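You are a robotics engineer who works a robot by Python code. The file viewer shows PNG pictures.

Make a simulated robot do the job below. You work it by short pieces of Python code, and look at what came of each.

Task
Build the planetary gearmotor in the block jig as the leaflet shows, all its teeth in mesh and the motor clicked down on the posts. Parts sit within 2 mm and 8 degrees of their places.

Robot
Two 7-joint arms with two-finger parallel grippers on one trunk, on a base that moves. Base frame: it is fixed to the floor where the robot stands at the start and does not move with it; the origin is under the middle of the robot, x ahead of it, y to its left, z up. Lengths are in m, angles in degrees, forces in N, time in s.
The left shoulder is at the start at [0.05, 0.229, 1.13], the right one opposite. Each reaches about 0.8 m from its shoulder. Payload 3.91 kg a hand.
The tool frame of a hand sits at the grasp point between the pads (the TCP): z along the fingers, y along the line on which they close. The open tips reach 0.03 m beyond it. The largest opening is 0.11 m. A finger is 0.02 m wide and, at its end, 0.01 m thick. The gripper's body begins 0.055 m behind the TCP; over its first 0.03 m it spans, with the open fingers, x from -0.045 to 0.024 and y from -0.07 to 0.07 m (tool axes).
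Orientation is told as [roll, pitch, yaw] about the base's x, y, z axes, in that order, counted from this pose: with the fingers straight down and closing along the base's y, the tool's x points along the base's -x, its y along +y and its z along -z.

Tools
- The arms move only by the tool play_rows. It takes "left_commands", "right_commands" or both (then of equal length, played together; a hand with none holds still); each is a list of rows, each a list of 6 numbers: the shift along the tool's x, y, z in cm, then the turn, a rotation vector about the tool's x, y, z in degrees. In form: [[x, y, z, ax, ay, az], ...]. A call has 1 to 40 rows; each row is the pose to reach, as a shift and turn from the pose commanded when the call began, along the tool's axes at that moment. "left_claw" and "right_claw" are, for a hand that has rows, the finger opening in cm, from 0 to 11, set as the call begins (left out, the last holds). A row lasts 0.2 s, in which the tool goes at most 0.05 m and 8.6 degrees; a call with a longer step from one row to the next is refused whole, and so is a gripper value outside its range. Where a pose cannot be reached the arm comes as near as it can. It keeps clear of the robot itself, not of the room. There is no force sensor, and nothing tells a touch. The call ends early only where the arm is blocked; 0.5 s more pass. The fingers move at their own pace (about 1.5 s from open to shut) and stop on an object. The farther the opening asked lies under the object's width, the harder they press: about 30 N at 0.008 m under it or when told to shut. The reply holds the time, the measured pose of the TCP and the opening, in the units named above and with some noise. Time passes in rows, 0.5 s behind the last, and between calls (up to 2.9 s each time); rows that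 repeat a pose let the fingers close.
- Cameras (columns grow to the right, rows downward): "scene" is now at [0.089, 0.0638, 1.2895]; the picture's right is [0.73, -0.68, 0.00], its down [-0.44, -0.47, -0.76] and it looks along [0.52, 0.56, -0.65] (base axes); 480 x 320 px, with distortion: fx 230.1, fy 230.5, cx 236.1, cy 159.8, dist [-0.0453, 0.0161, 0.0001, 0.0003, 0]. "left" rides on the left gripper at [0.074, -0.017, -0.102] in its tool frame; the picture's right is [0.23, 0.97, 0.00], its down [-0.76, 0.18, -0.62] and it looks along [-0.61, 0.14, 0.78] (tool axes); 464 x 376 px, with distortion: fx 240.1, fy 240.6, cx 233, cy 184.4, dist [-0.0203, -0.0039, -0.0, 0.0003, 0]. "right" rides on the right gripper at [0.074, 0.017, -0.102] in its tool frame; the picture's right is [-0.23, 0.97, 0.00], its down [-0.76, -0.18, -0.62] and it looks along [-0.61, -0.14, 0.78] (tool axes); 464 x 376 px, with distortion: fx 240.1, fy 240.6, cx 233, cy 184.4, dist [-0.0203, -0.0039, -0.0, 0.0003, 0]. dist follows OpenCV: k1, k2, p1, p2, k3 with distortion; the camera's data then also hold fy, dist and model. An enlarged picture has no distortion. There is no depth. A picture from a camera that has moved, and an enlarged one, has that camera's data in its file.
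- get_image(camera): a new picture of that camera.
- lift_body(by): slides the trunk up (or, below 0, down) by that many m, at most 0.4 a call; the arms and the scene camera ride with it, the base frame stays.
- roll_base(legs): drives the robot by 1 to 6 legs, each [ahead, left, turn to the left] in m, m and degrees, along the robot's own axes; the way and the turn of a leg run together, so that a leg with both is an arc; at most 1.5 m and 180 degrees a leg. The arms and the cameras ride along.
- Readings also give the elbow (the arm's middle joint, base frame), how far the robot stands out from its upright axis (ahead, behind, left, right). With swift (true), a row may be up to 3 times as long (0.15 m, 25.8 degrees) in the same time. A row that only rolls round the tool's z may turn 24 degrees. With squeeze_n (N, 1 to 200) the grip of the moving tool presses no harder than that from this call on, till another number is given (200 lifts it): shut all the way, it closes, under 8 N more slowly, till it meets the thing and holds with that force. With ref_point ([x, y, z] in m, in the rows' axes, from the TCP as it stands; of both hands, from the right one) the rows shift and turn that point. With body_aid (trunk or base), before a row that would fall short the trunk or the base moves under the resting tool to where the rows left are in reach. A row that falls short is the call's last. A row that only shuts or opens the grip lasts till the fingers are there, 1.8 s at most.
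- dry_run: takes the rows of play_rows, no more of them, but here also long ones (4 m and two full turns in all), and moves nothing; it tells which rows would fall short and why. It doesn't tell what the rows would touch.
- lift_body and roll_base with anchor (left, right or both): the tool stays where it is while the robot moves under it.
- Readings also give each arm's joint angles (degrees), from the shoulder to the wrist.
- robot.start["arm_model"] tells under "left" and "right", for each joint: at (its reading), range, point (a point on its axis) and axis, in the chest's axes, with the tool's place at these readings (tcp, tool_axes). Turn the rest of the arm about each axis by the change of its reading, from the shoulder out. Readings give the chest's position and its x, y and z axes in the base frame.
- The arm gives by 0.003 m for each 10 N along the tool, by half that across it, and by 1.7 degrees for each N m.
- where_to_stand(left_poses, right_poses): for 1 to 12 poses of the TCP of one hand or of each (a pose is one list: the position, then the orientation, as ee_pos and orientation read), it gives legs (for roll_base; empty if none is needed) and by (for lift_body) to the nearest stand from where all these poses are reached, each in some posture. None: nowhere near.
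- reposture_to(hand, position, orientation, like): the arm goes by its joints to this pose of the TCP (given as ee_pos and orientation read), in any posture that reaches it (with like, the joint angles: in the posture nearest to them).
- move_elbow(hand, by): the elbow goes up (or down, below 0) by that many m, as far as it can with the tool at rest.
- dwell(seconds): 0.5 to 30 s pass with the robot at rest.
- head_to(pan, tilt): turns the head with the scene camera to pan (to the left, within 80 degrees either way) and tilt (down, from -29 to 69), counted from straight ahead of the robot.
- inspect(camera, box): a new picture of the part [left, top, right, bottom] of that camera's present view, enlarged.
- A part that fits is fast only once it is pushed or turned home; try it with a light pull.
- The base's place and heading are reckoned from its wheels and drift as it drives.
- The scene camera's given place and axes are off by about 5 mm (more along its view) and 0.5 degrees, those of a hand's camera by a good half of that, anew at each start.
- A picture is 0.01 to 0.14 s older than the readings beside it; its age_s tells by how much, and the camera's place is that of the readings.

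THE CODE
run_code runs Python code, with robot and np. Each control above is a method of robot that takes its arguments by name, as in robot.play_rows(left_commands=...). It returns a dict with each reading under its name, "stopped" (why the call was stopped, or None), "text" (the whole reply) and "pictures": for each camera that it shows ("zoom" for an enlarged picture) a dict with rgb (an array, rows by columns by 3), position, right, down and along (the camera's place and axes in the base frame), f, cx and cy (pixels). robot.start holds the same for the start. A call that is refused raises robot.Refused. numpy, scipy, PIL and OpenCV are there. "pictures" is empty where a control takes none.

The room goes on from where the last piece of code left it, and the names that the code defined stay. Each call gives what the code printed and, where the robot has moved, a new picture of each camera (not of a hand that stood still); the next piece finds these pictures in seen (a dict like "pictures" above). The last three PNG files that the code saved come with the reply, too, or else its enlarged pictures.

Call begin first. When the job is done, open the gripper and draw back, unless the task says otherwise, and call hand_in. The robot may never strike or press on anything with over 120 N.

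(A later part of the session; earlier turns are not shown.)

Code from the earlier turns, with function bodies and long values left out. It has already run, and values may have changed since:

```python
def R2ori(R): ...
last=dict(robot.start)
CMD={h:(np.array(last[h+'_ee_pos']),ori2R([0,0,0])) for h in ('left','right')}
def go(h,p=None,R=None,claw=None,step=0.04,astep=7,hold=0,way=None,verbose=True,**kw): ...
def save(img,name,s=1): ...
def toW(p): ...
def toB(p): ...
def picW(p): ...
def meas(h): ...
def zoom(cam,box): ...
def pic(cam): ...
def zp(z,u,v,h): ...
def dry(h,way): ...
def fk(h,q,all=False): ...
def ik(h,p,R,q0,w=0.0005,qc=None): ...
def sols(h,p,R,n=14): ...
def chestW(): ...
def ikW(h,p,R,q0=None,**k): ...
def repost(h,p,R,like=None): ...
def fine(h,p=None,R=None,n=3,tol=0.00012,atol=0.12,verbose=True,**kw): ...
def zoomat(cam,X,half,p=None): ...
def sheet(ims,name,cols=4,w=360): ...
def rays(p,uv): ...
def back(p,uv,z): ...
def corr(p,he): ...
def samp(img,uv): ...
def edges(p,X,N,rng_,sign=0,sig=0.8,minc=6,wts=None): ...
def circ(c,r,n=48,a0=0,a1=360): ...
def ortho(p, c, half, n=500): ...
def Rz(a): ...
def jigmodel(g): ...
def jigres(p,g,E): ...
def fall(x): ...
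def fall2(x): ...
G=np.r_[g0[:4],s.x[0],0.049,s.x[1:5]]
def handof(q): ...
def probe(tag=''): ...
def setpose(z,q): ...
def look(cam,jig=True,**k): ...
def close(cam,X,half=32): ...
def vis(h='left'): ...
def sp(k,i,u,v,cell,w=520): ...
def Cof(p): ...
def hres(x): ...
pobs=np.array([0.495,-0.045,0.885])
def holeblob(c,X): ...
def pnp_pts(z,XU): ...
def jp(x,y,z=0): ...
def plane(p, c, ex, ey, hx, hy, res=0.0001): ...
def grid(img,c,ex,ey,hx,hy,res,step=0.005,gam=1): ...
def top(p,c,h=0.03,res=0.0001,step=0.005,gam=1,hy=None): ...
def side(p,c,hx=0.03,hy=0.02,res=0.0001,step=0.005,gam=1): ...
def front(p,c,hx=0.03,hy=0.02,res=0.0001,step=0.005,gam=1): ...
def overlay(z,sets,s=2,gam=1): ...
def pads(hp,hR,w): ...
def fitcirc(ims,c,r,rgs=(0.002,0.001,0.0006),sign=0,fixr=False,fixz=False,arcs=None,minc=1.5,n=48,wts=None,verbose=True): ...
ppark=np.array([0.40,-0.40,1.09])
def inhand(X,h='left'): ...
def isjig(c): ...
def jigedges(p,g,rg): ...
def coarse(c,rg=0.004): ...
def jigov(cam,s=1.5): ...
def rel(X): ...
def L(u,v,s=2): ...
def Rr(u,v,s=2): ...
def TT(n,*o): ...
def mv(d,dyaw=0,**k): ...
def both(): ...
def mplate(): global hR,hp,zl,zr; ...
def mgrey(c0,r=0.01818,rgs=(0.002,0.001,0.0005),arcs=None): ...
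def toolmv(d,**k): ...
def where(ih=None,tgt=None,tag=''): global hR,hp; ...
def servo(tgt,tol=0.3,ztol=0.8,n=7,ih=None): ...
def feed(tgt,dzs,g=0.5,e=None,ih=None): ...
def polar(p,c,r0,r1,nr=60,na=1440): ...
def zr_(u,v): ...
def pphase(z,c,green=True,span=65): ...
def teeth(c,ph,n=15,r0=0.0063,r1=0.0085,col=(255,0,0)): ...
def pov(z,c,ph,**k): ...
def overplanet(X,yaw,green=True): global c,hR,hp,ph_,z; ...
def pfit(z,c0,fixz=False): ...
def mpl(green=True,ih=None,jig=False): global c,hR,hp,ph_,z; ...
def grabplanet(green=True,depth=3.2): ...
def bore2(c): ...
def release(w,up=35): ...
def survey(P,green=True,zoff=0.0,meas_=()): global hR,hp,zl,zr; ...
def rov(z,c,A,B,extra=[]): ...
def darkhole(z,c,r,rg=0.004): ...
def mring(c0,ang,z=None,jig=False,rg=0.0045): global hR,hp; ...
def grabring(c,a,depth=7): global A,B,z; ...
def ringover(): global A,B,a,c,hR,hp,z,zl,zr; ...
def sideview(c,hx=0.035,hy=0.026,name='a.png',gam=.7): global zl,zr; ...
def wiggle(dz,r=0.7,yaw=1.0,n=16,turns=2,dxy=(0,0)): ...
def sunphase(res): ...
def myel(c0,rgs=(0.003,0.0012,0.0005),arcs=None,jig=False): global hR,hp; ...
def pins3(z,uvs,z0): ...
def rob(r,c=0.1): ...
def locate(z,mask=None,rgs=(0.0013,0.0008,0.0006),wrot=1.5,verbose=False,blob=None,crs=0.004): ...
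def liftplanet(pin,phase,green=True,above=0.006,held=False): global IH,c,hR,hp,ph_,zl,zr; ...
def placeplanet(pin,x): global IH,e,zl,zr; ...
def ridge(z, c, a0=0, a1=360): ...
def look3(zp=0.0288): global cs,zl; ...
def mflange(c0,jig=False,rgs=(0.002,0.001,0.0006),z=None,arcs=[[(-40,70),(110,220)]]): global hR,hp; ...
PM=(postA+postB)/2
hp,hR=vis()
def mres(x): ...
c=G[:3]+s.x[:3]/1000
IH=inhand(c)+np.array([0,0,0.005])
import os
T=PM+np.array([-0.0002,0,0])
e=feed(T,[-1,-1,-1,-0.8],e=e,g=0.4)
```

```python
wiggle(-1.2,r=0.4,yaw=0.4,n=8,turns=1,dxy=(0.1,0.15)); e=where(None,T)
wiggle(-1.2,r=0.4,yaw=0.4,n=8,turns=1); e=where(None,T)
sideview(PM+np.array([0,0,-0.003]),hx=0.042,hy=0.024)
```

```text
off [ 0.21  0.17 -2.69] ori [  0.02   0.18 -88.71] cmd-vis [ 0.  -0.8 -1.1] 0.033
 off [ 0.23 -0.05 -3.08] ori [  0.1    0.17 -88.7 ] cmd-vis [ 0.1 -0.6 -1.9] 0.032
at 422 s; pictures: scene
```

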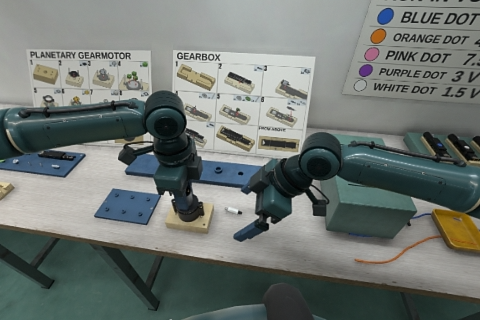

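View /workdir/runs/start0/a.png

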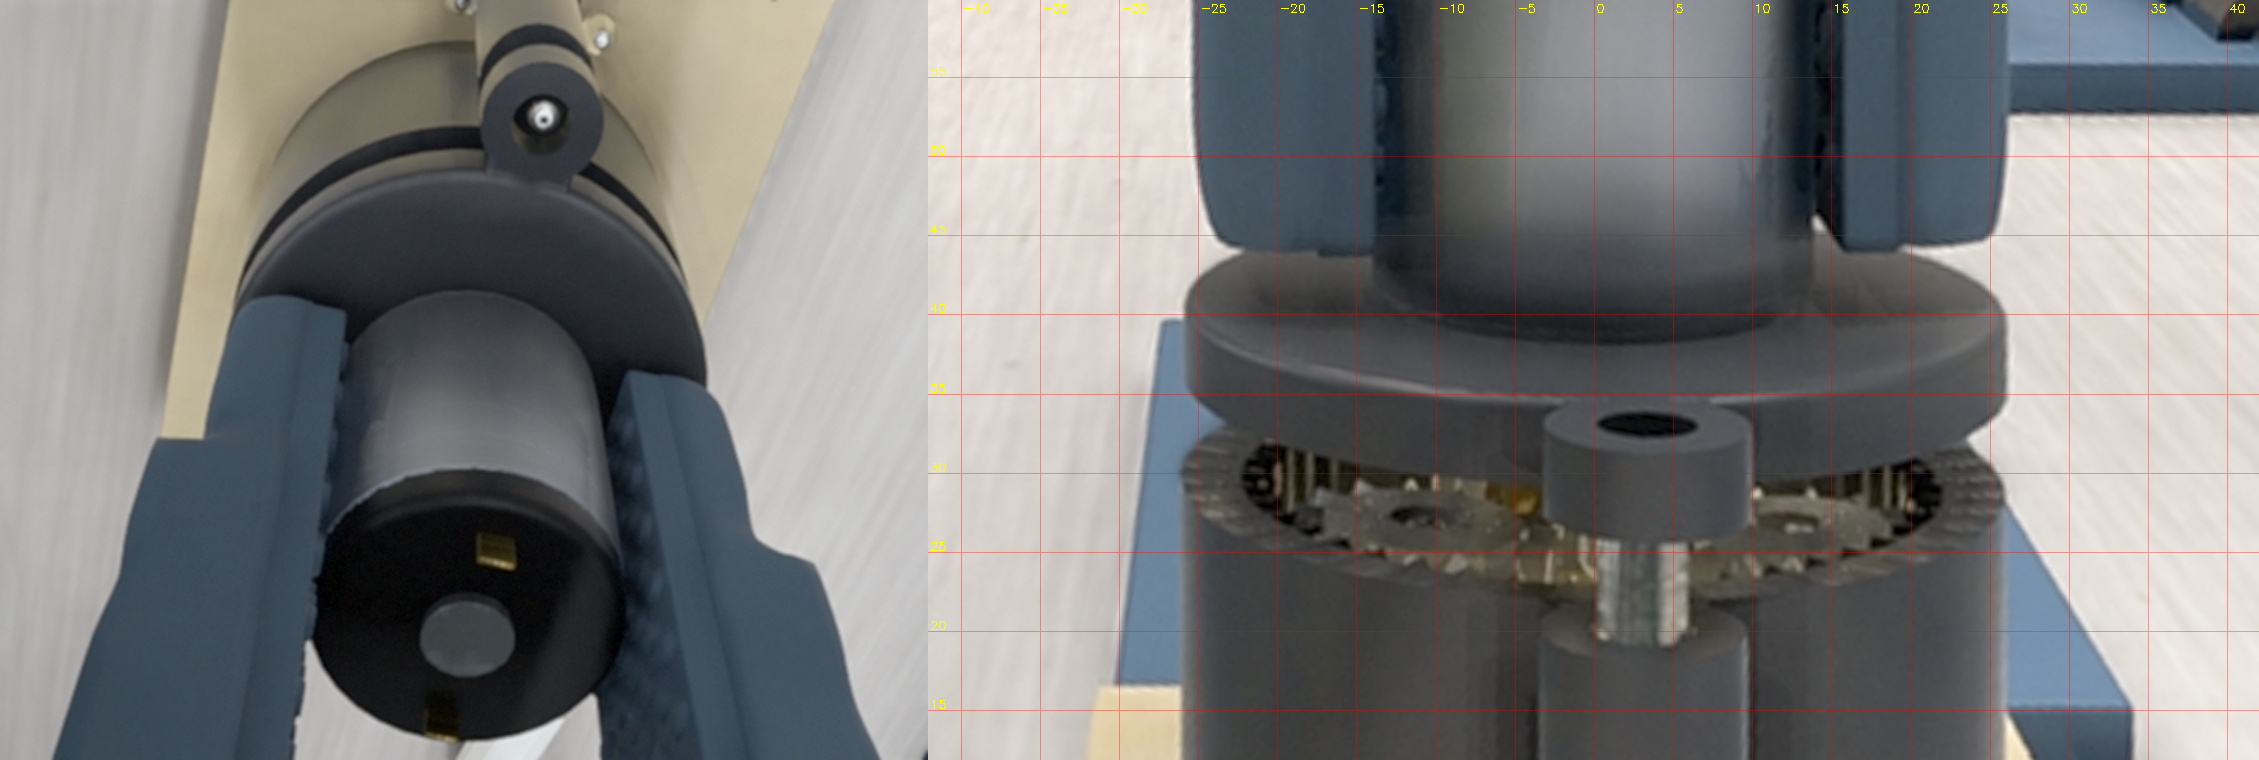

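```python
for k in range(3):
    wiggle(-1.0,r=0.4,yaw=0.5,n=8,turns=1); e=where(None,T)
    if (CMD['left'][0]-hp)[2]*1000<-3.0: break
sideview(PM+np.array([0,0,-0.003]),hx=0.042,hy=0.024)
```

```text
off [-0.11  0.16 -5.65] ori [  0.03   0.17 -88.46] cmd-vis [ 0.4 -0.8 -0.3] 0.039
 off [-0.05 -0.48 -6.29] ori [ -0.33   0.15 -88.63] cmd-vis [ 0.1 -0.2 -0.7] 0.036
 off [-0.21  0.74 -7.53] ori [ -0.02  -0.01 -88.46] cmd-vis [ 0.4 -1.5 -0.4] 0.029
at 428 s; pictures: scene, left
```

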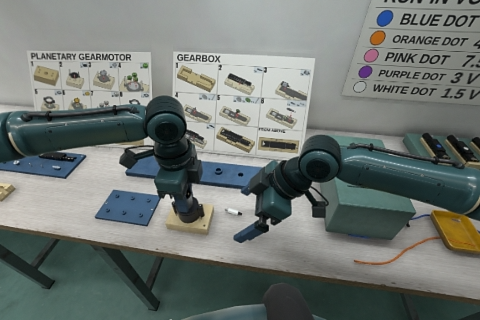

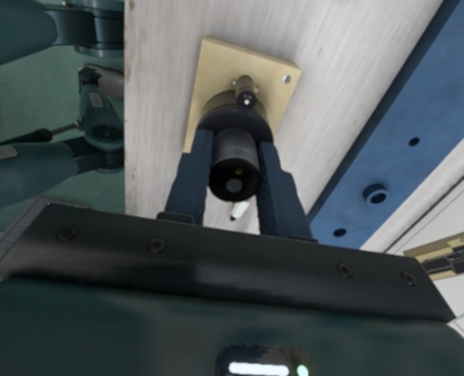

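View /workdir/runs/start0/a.png

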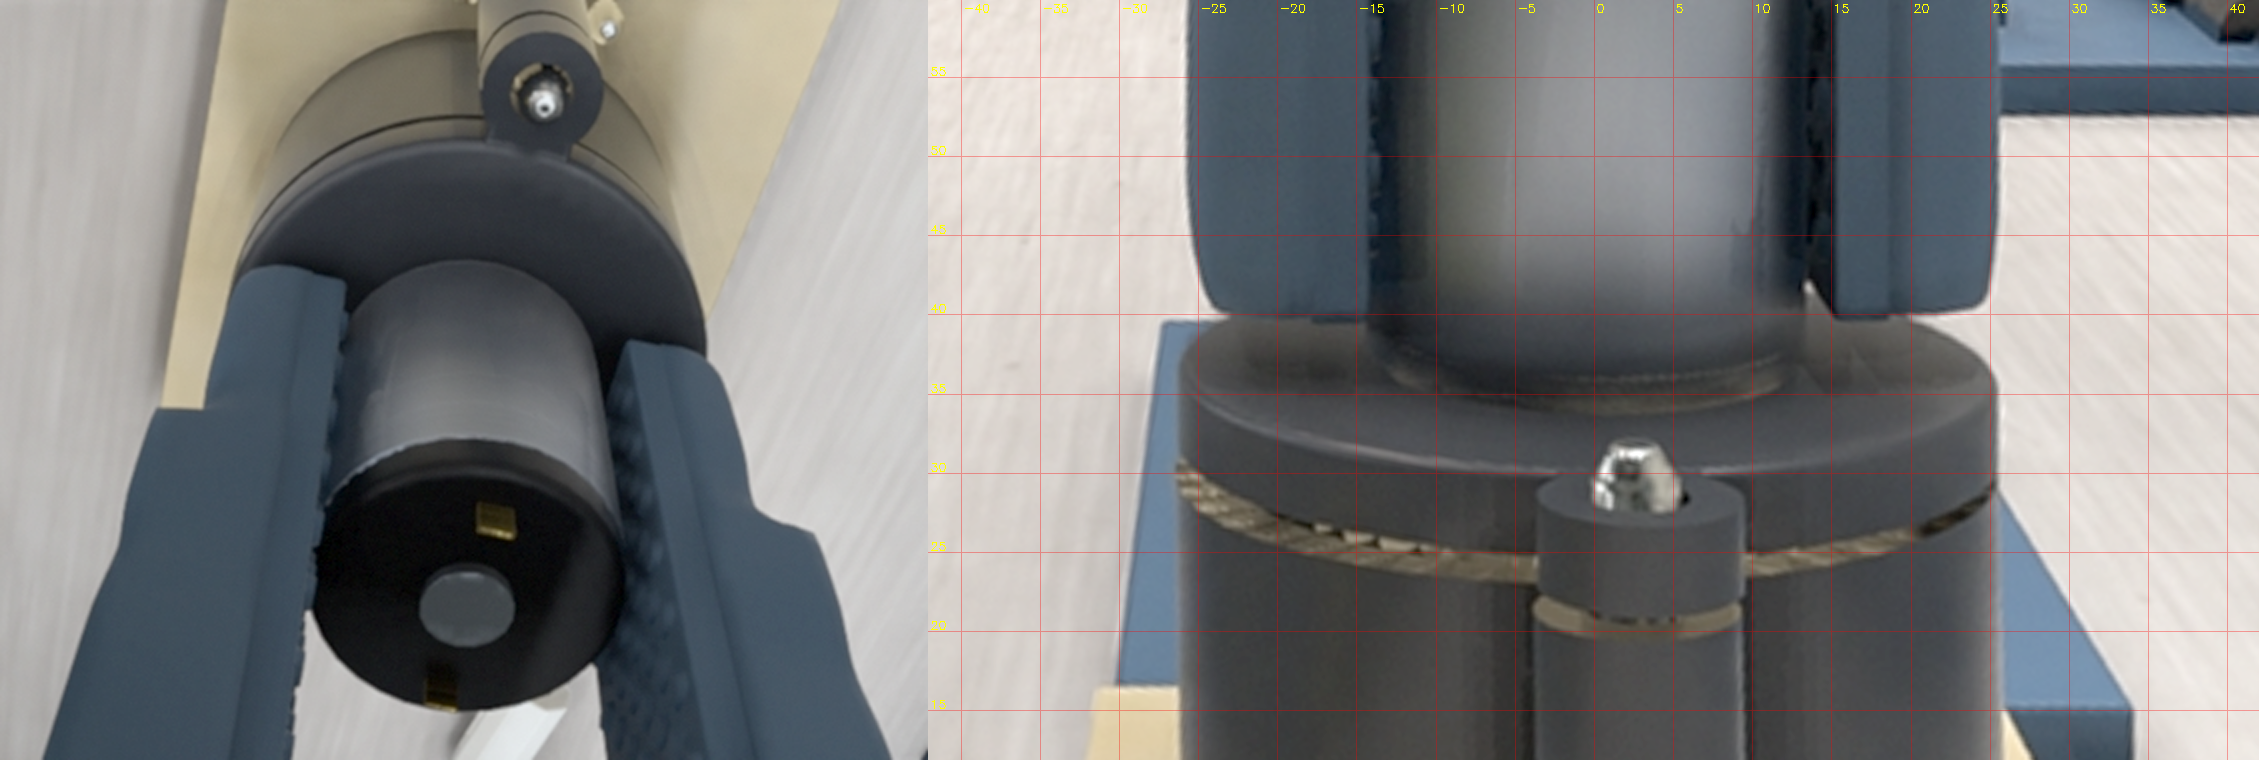

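```python
mv([0,-0.2,-1]); e=where(None,T)
for k in range(3):
    mv([0,0,-1]); e=where(None,T)
sideview(PM+np.array([0,0,-0.003]),hx=0.042,hy=0.024)
```

```text
off [-0.36  0.55 -8.28] ori [  0.02   0.11 -88.49] cmd-vis [ 0.6 -1.5 -0.7] 0.04
 off [  0.3    0.24 -10.42] ori [ -0.05   0.02 -88.52] cmd-vis [-0.1 -1.2  0.5] 0.109
 off [  0.33   0.26 -10.45] ori [  0.06   0.06 -88.5 ] cmd-vis [-0.  -1.2 -0.5] 0.118
 off [ 0.24  0.16 -9.82] ori [  0.04   0.11 -88.49] cmd-vis [ 0.  -1.1 -2.1] 0.039
at 430 s; pictures: scene
```

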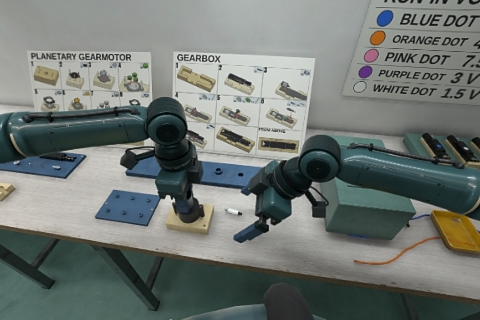

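View /workdir/runs/start0/a.png

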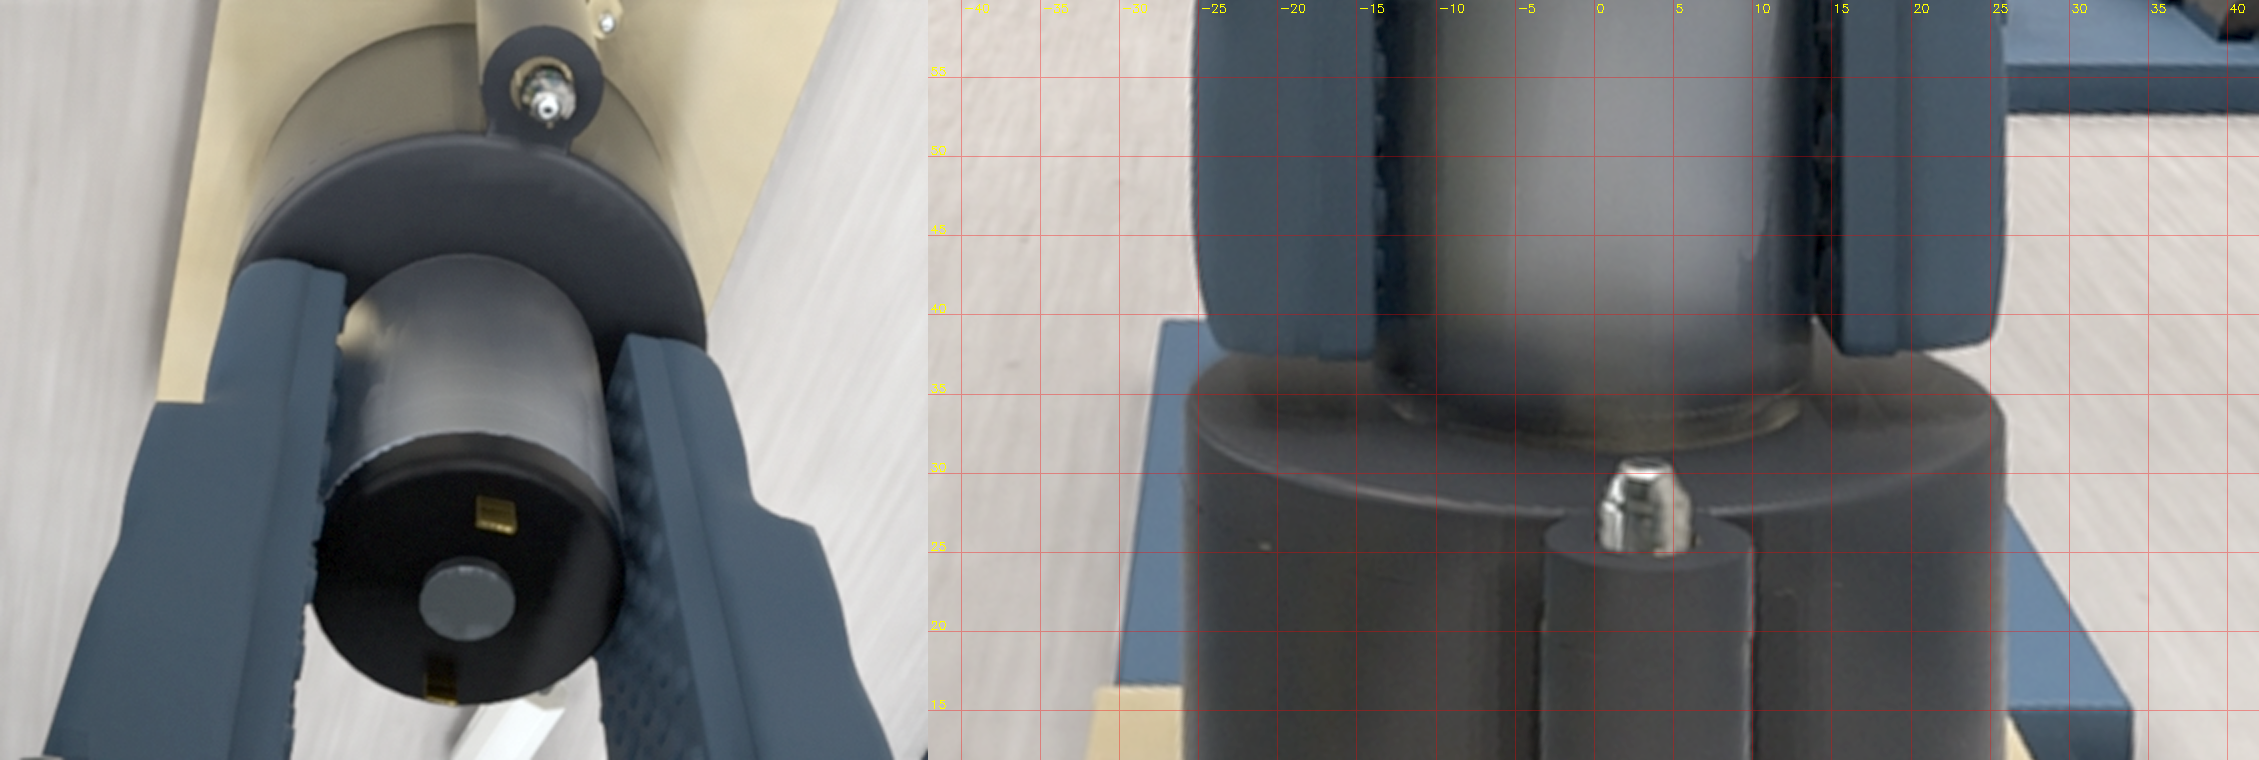

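```python
for k in range(4):
    mv([0,0,-1.8],step=0.001); e=where(None,T)
sideview(PM+np.array([0,0,-0.018]),hx=0.042,hy=0.032)
print(last['left_gripper_width'])
```

```text
off [ 0.25  0.15 -9.78] ori [  0.04   0.11 -88.48] cmd-vis [ 0.  -1.1 -4. ] 0.036
 off [ 0.33 -0.07 -9.28] ori [  0.06   0.09 -88.46] cmd-vis [-0.  -0.9 -6.3] 0.039
 off [ 0.35 -0.15 -9.4 ] ori [  0.04   0.25 -88.44] cmd-vis [-0.1 -0.7 -8. ] 0.031
 off [ 0.37 -0.13 -9.39] ori [  0.06   0.19 -88.45] cmd-vis [-0.1 -0.7 -9.8] 0.029
0.0275
at 432 s; pictures: scene, a.png
```

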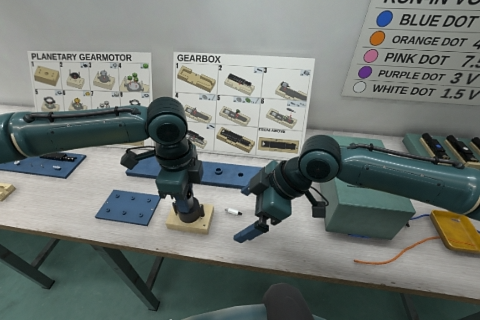

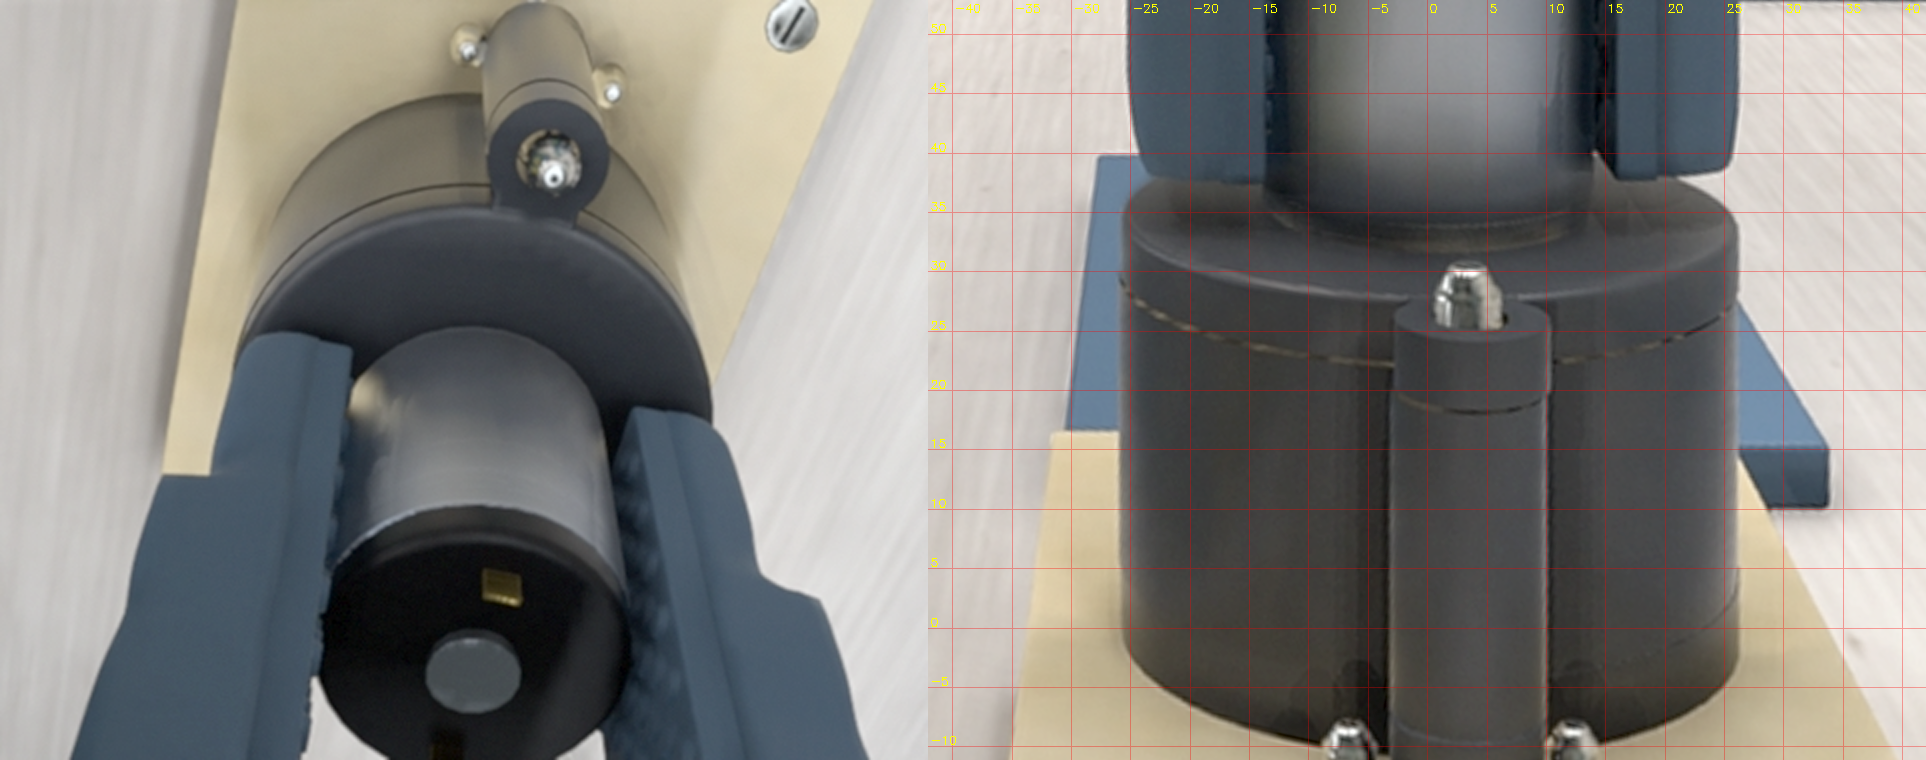

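View /workdir/runs/start0/a.png

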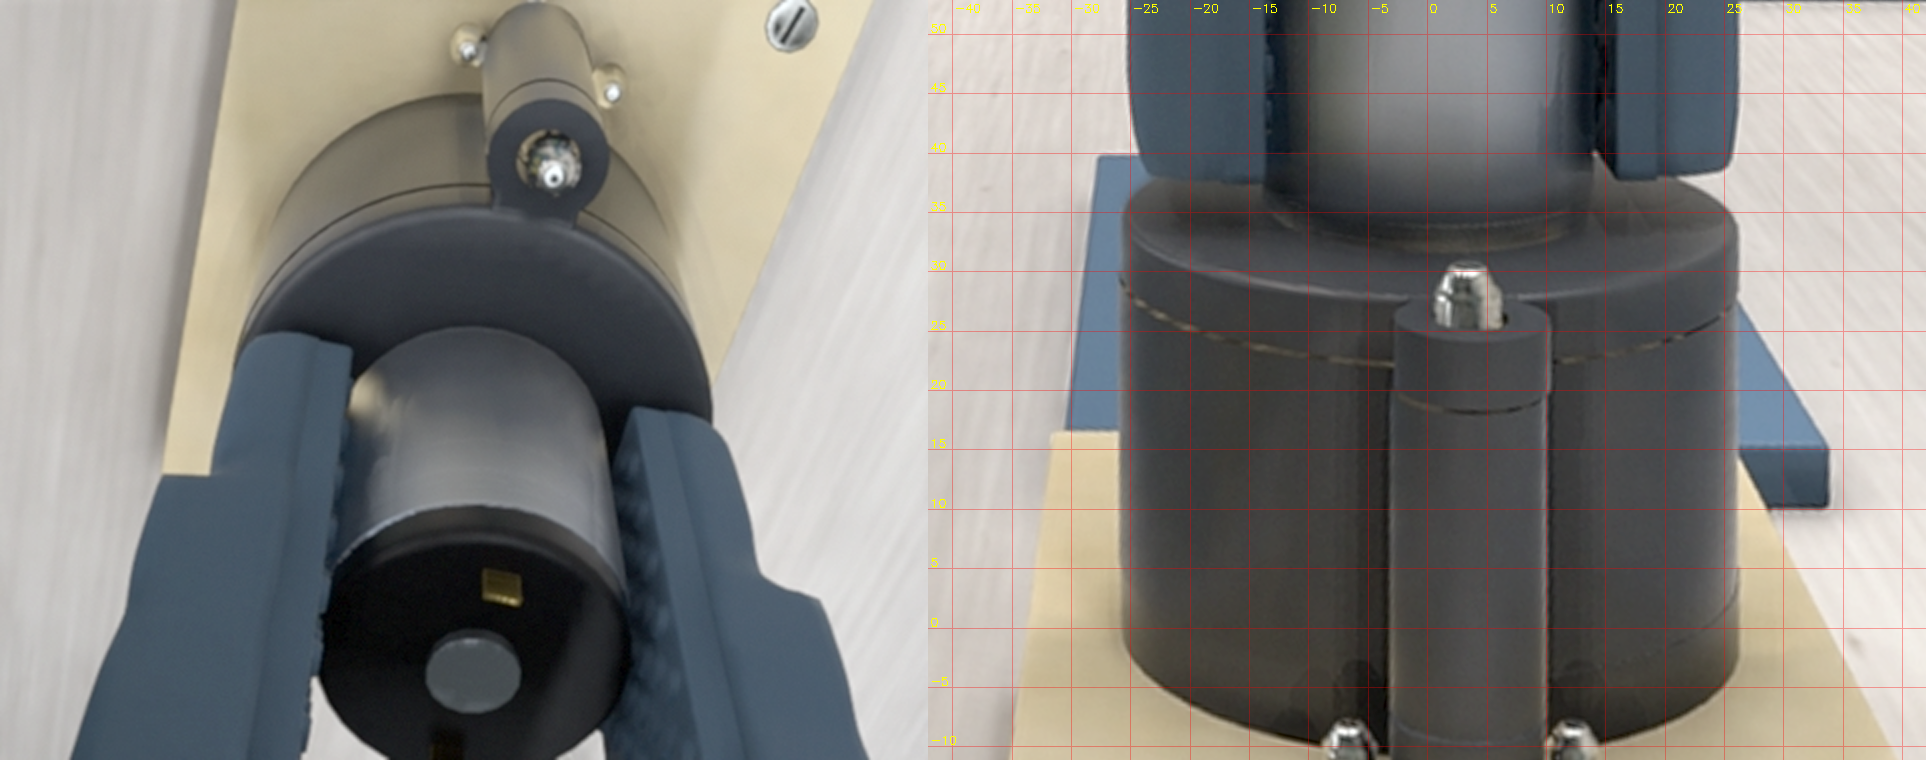

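```python
mv([0,0,8.5],step=0.0015); e=where(None,T)
sideview(PM+np.array([0,0,-0.026]),hx=0.042,hy=0.036,name='b.png')
for k in range(3):
    mv([0,0,1.0],step=0.001); e=where(None,T)
    if e[2]>-7.8: break
sideview(PM+np.array([0,0,-0.026]),hx=0.042,hy=0.036,name='c.png')
```

```text
off [ 0.38 -0.16 -9.44] ori [ -0.04   0.24 -88.45] cmd-vis [-0.2 -0.7 -1.2] 0.029
 off [ 0.35 -0.06 -9.35] ori [ -0.     0.1  -88.46] cmd-vis [-0.1 -0.9 -0.3] 0.034
 off [ 0.34  0.   -9.3 ] ori [ -0.07   0.04 -88.48] cmd-vis [-0.1 -1.   0.6] 0.025
 off [ 0.4  -0.   -8.08] ori [ -0.07   0.02 -88.44] cmd-vis [-0.2 -1.   0.4] 0.033
at 434 s; pictures: scene, b.png, c.png
```

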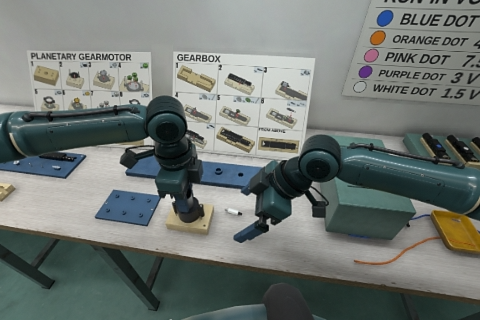

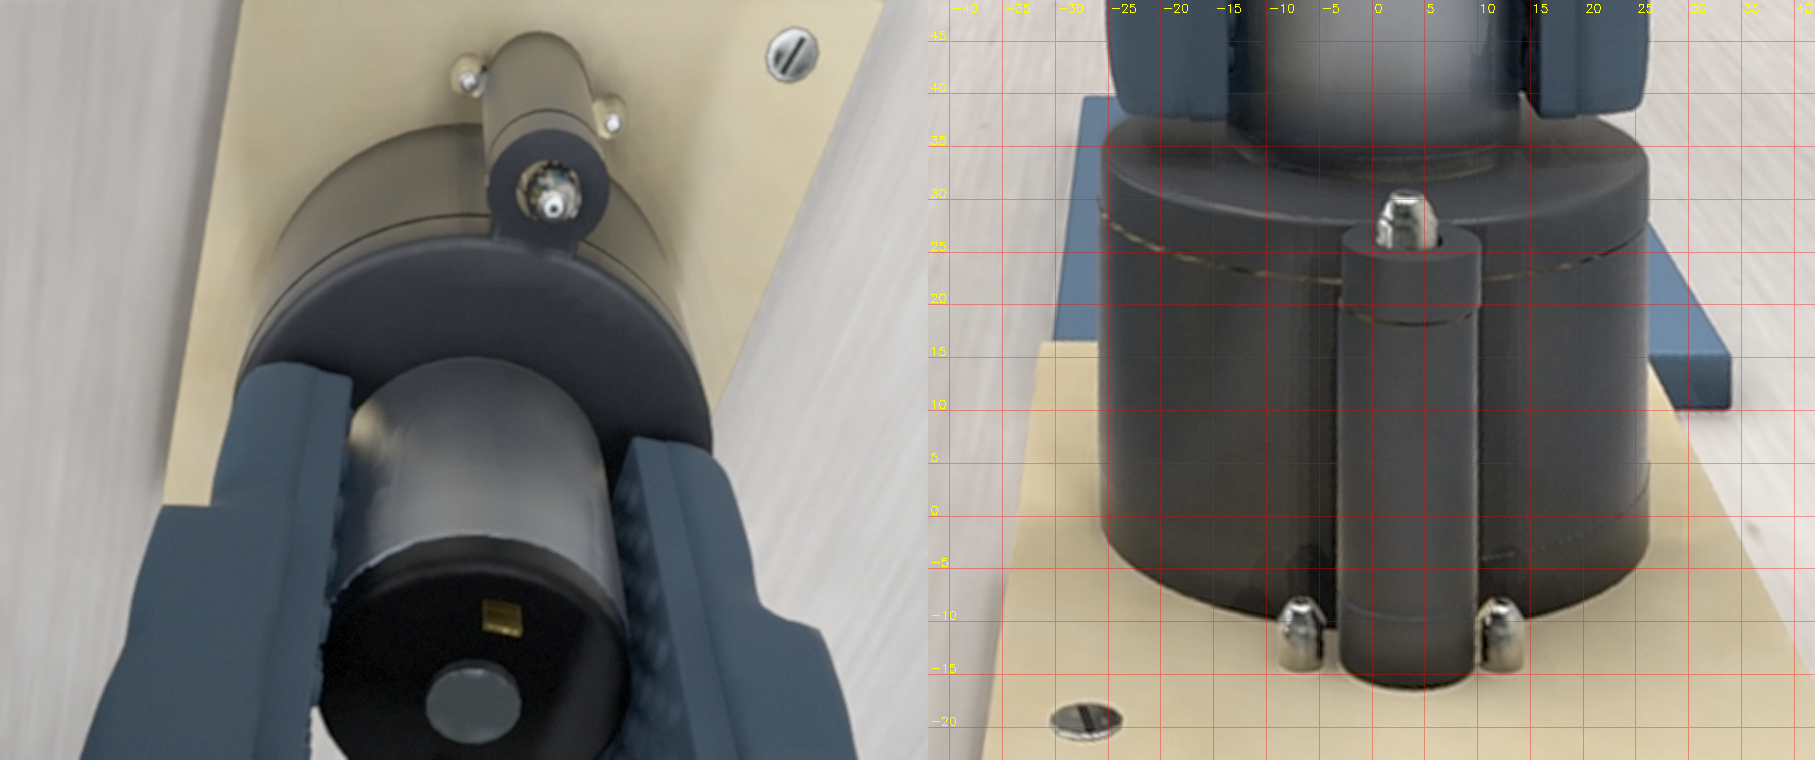

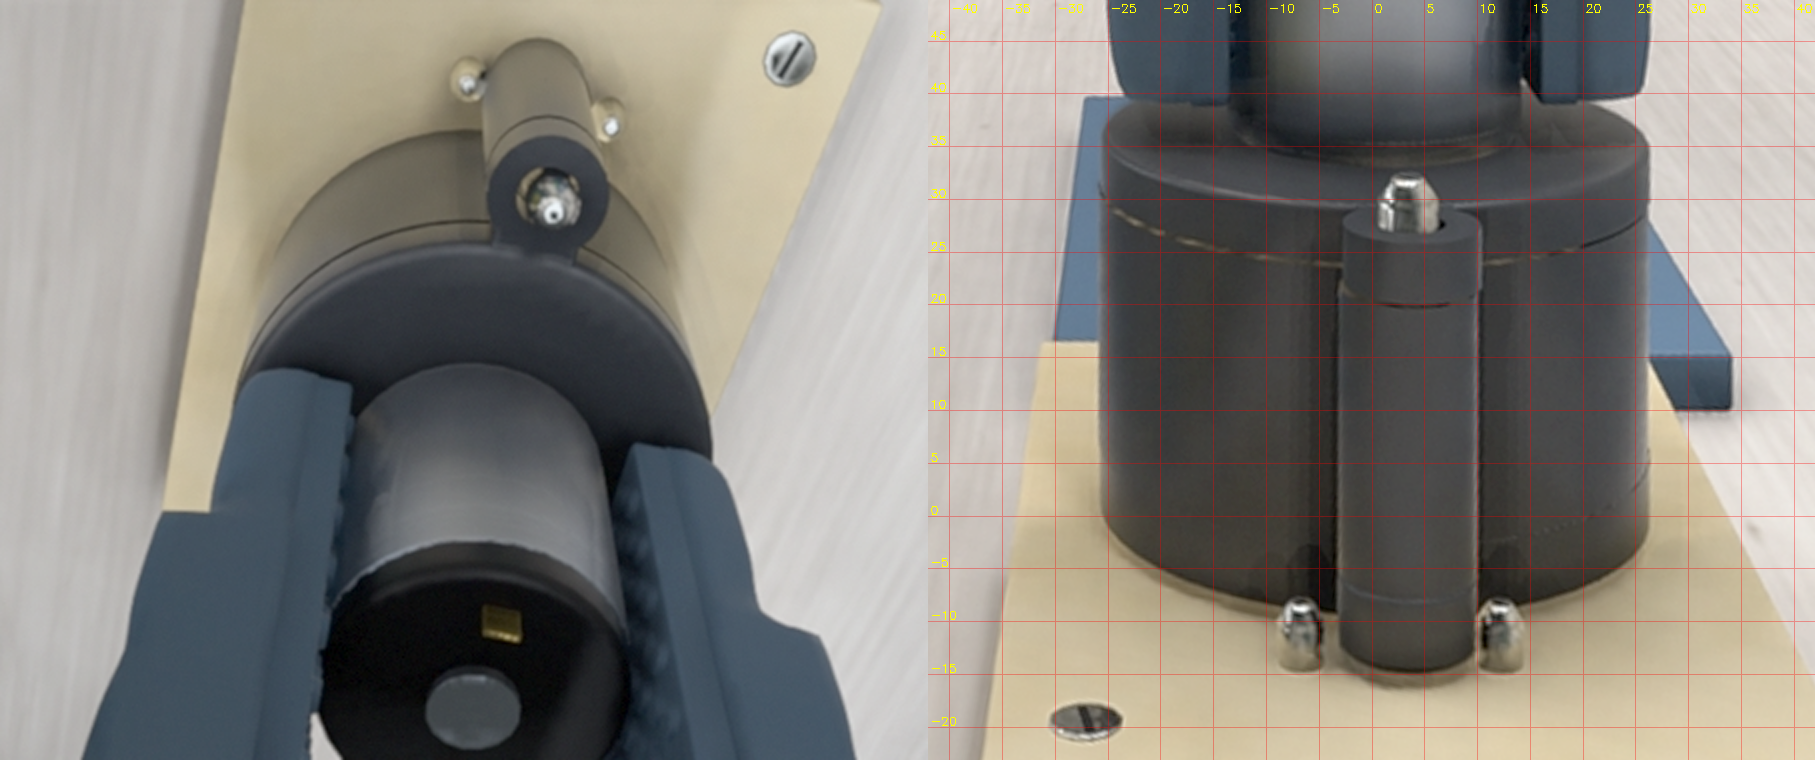

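```python
mv([-0.1,0,-4.2],step=0.001); e=where(None,T)
mv([0,0,0.8],step=0.001); e=where(None,T)
go('left',claw=4.6,hold=5,verbose=True)
sideview(PM+np.array([0,0,-0.026]),hx=0.042,hy=0.036,name='c.png')
```

```text
off [ 0.32 -0.1  -9.24] ori [  0.07   0.14 -88.41] cmd-vis [-0.1 -0.8 -2.6] 0.031
 off [ 0.28 -0.09 -9.11] ori [  0.18   0.15 -88.39] cmd-vis [-0.  -0.8 -1.9] 0.033
left t 437.4 pos [0.5034 0.0966 0.893 ] err mm [-1.   0.4 -0.7] rot [ 0.1  -0.1  -0.28] w 0.0463
at 437 s; pictures: scene, left, c.png
```

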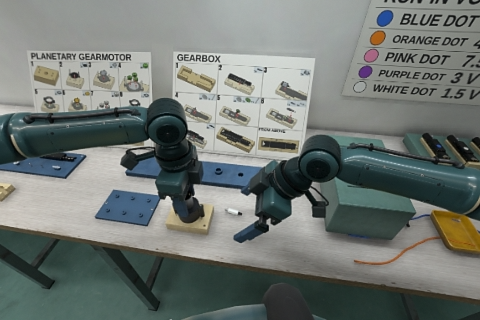

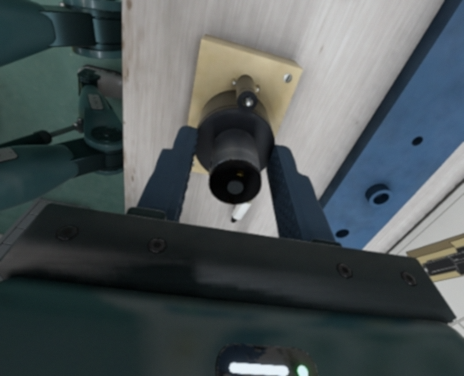

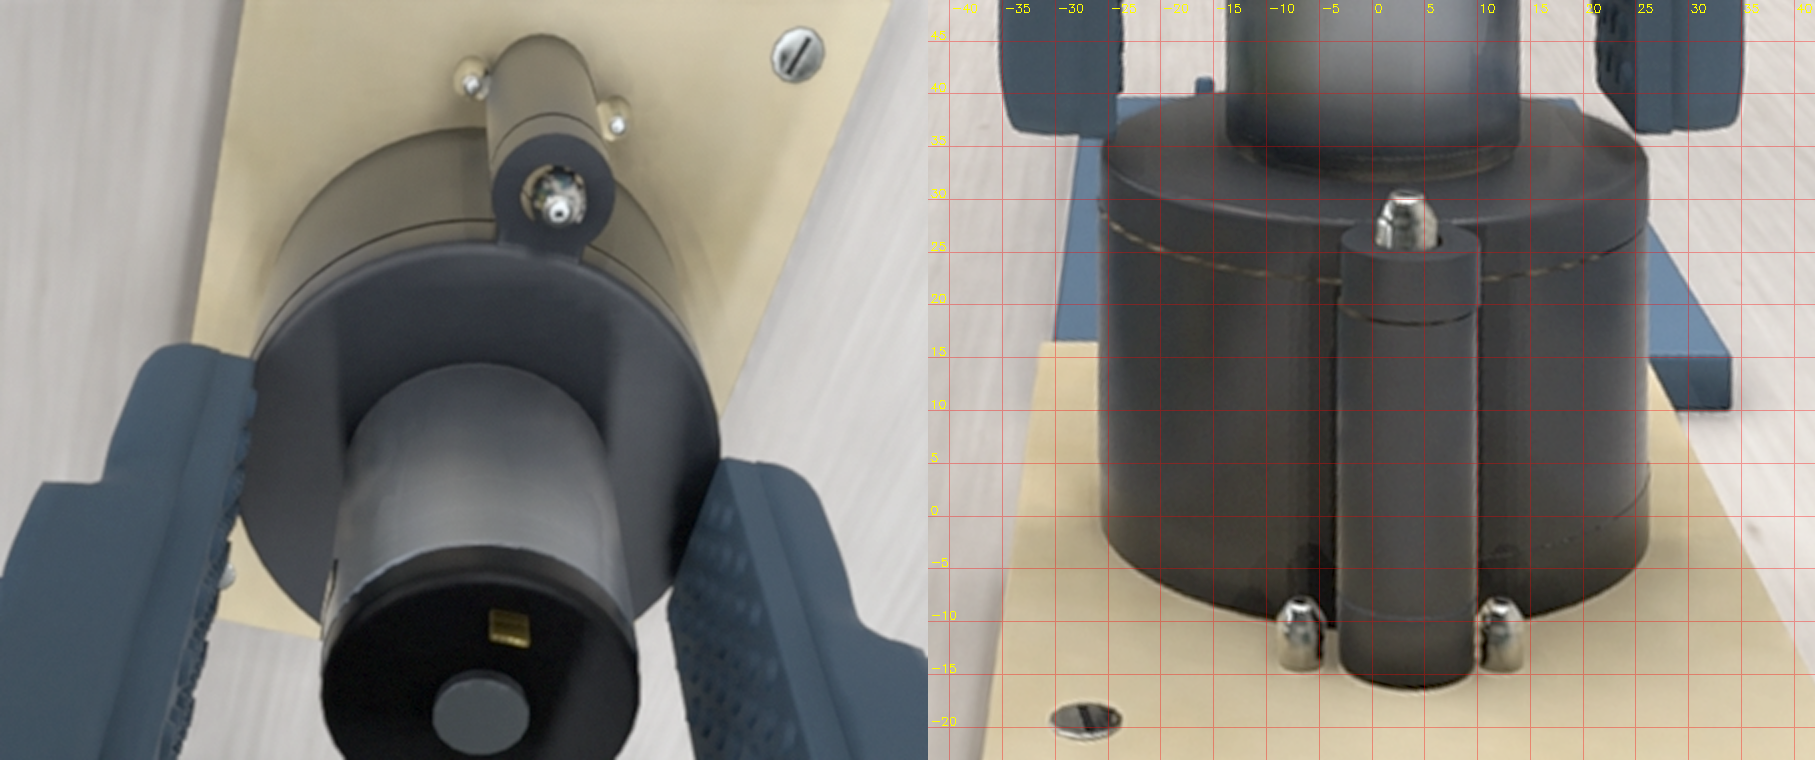

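```python
mv([0,0,5]); mv([0,0,75],step=0.015)
look('right',wrot=0.3)
zr=close('right',G[:3]+[0,-0.015,0.012],32); save(side(zr,G[:3]+[0,-0.031,0.012],0.03,0.02,0.00005,0.002,gam=.6),'b.png')
zr=close('right',G[:3]+[0,0,0.03],75); save(overlay(zr,[],gam=.7),'a.png')
look('left'); zl=close('left',G[:3]+[0,0,0.03],60); save(overlay(zl,[],gam=.7),'c.png')
print(CMD['left'][0],R2ori(CMD['left'][1]),CMD['right'][0],R2ori(CMD['right'][1]),pobs,ppark)
```

```text
[0.5044 0.0962 0.9737] [  0.     0.   -88.72] [ 0.495 -0.045  0.885] [  0. -35.  90.] [ 0.495 -0.045  0.885] [ 0.4  -0.4   1.09]
at 439 s; pictures: scene, left, b.png, a.png, c.png
```

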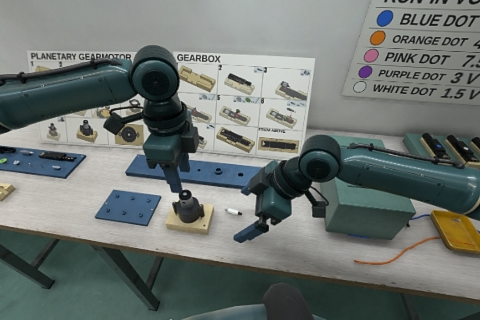

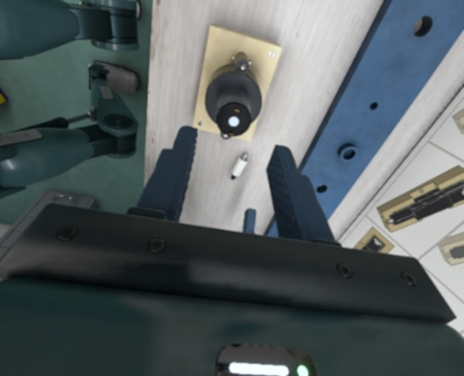

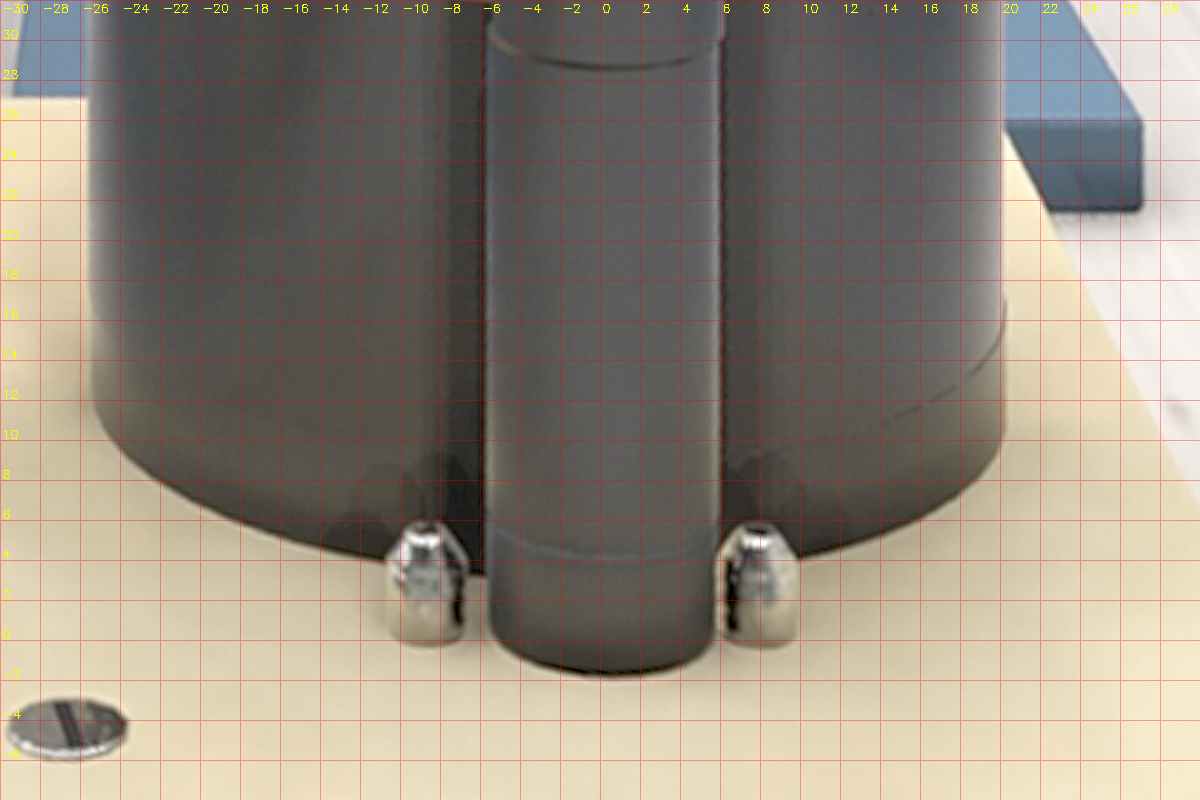

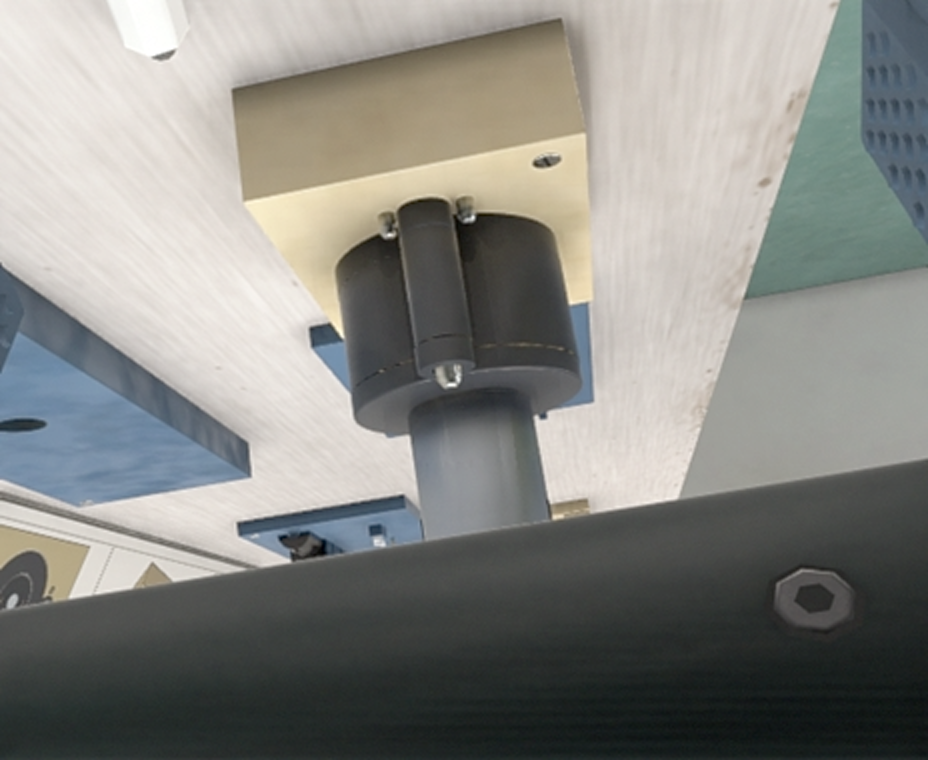

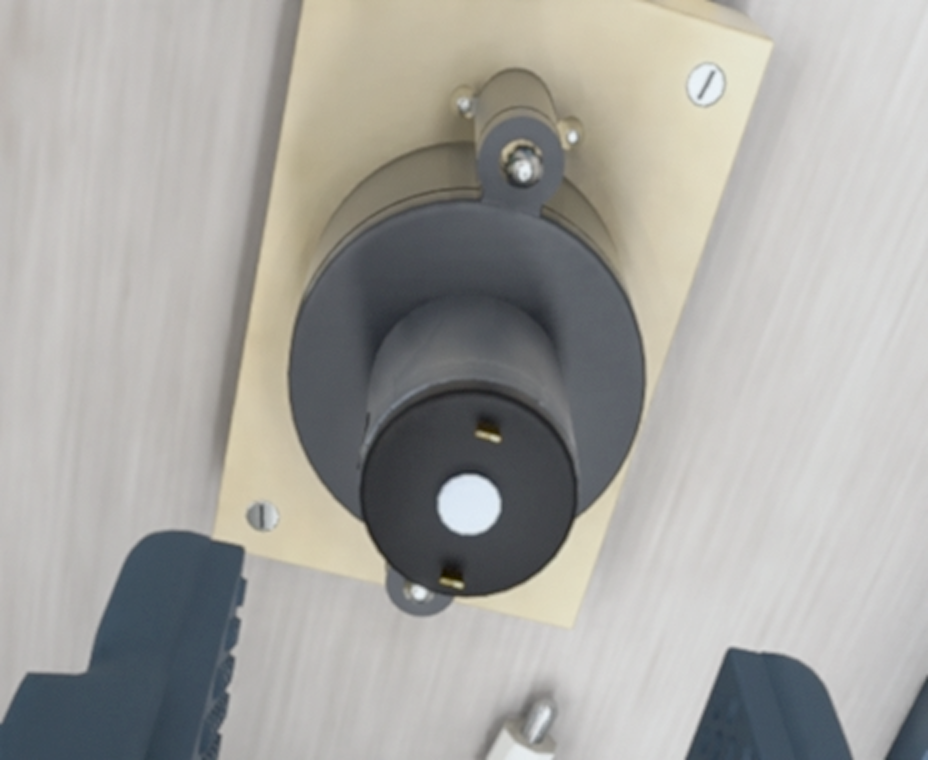

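```python
go('right',pobs+np.array([-0.06,-0.12,0.15]),step=0.03)
go('right',ppark,step=0.035)
go('left',CMD['left'][0]+np.array([0,0,0.06]),step=0.025)
go('left',CMD['left'][0]+np.array([-0.10,0.22,0.04]),claw=8,step=0.035)
r=robot.get_image(camera='scene'); save(r['pictures']['scene']['rgb'],'a.png',2.5)
r=robot.inspect(camera='scene',box=[15,40,185,153]); save(r['pictures']['zoom']['rgb'],'b.png')
r=robot.inspect(camera='scene',box=[135,175,255,255]); save(r['pictures']['zoom']['rgb'],'c.png')
```

```text
right t 441.3 pos [ 0.4344 -0.1661  1.0347] err mm [-0.6 -1.1 -0.3] rot [ 0.   -0.08  0.14] w 0.11
right t 443.2 pos [ 0.3989 -0.3999  1.09  ] err mm [-1.1  0.1 -0. ] rot [ 0.   -0.08  0.14] w 0.11
left t 444.3 pos [0.5049 0.0954 1.0312] err mm [ 0.5 -0.8 -2.5] rot [ 0.1  -0.1  -0.28] w 0.0463
left t 446.3 pos [0.4032 0.3159 1.0753] err mm [-1.2 -0.3  1.6] rot [ 0.1  -0.1  -0.28] w 0.0802
at 446 s; pictures: scene, right, left, a.png, b.png, c.png
```

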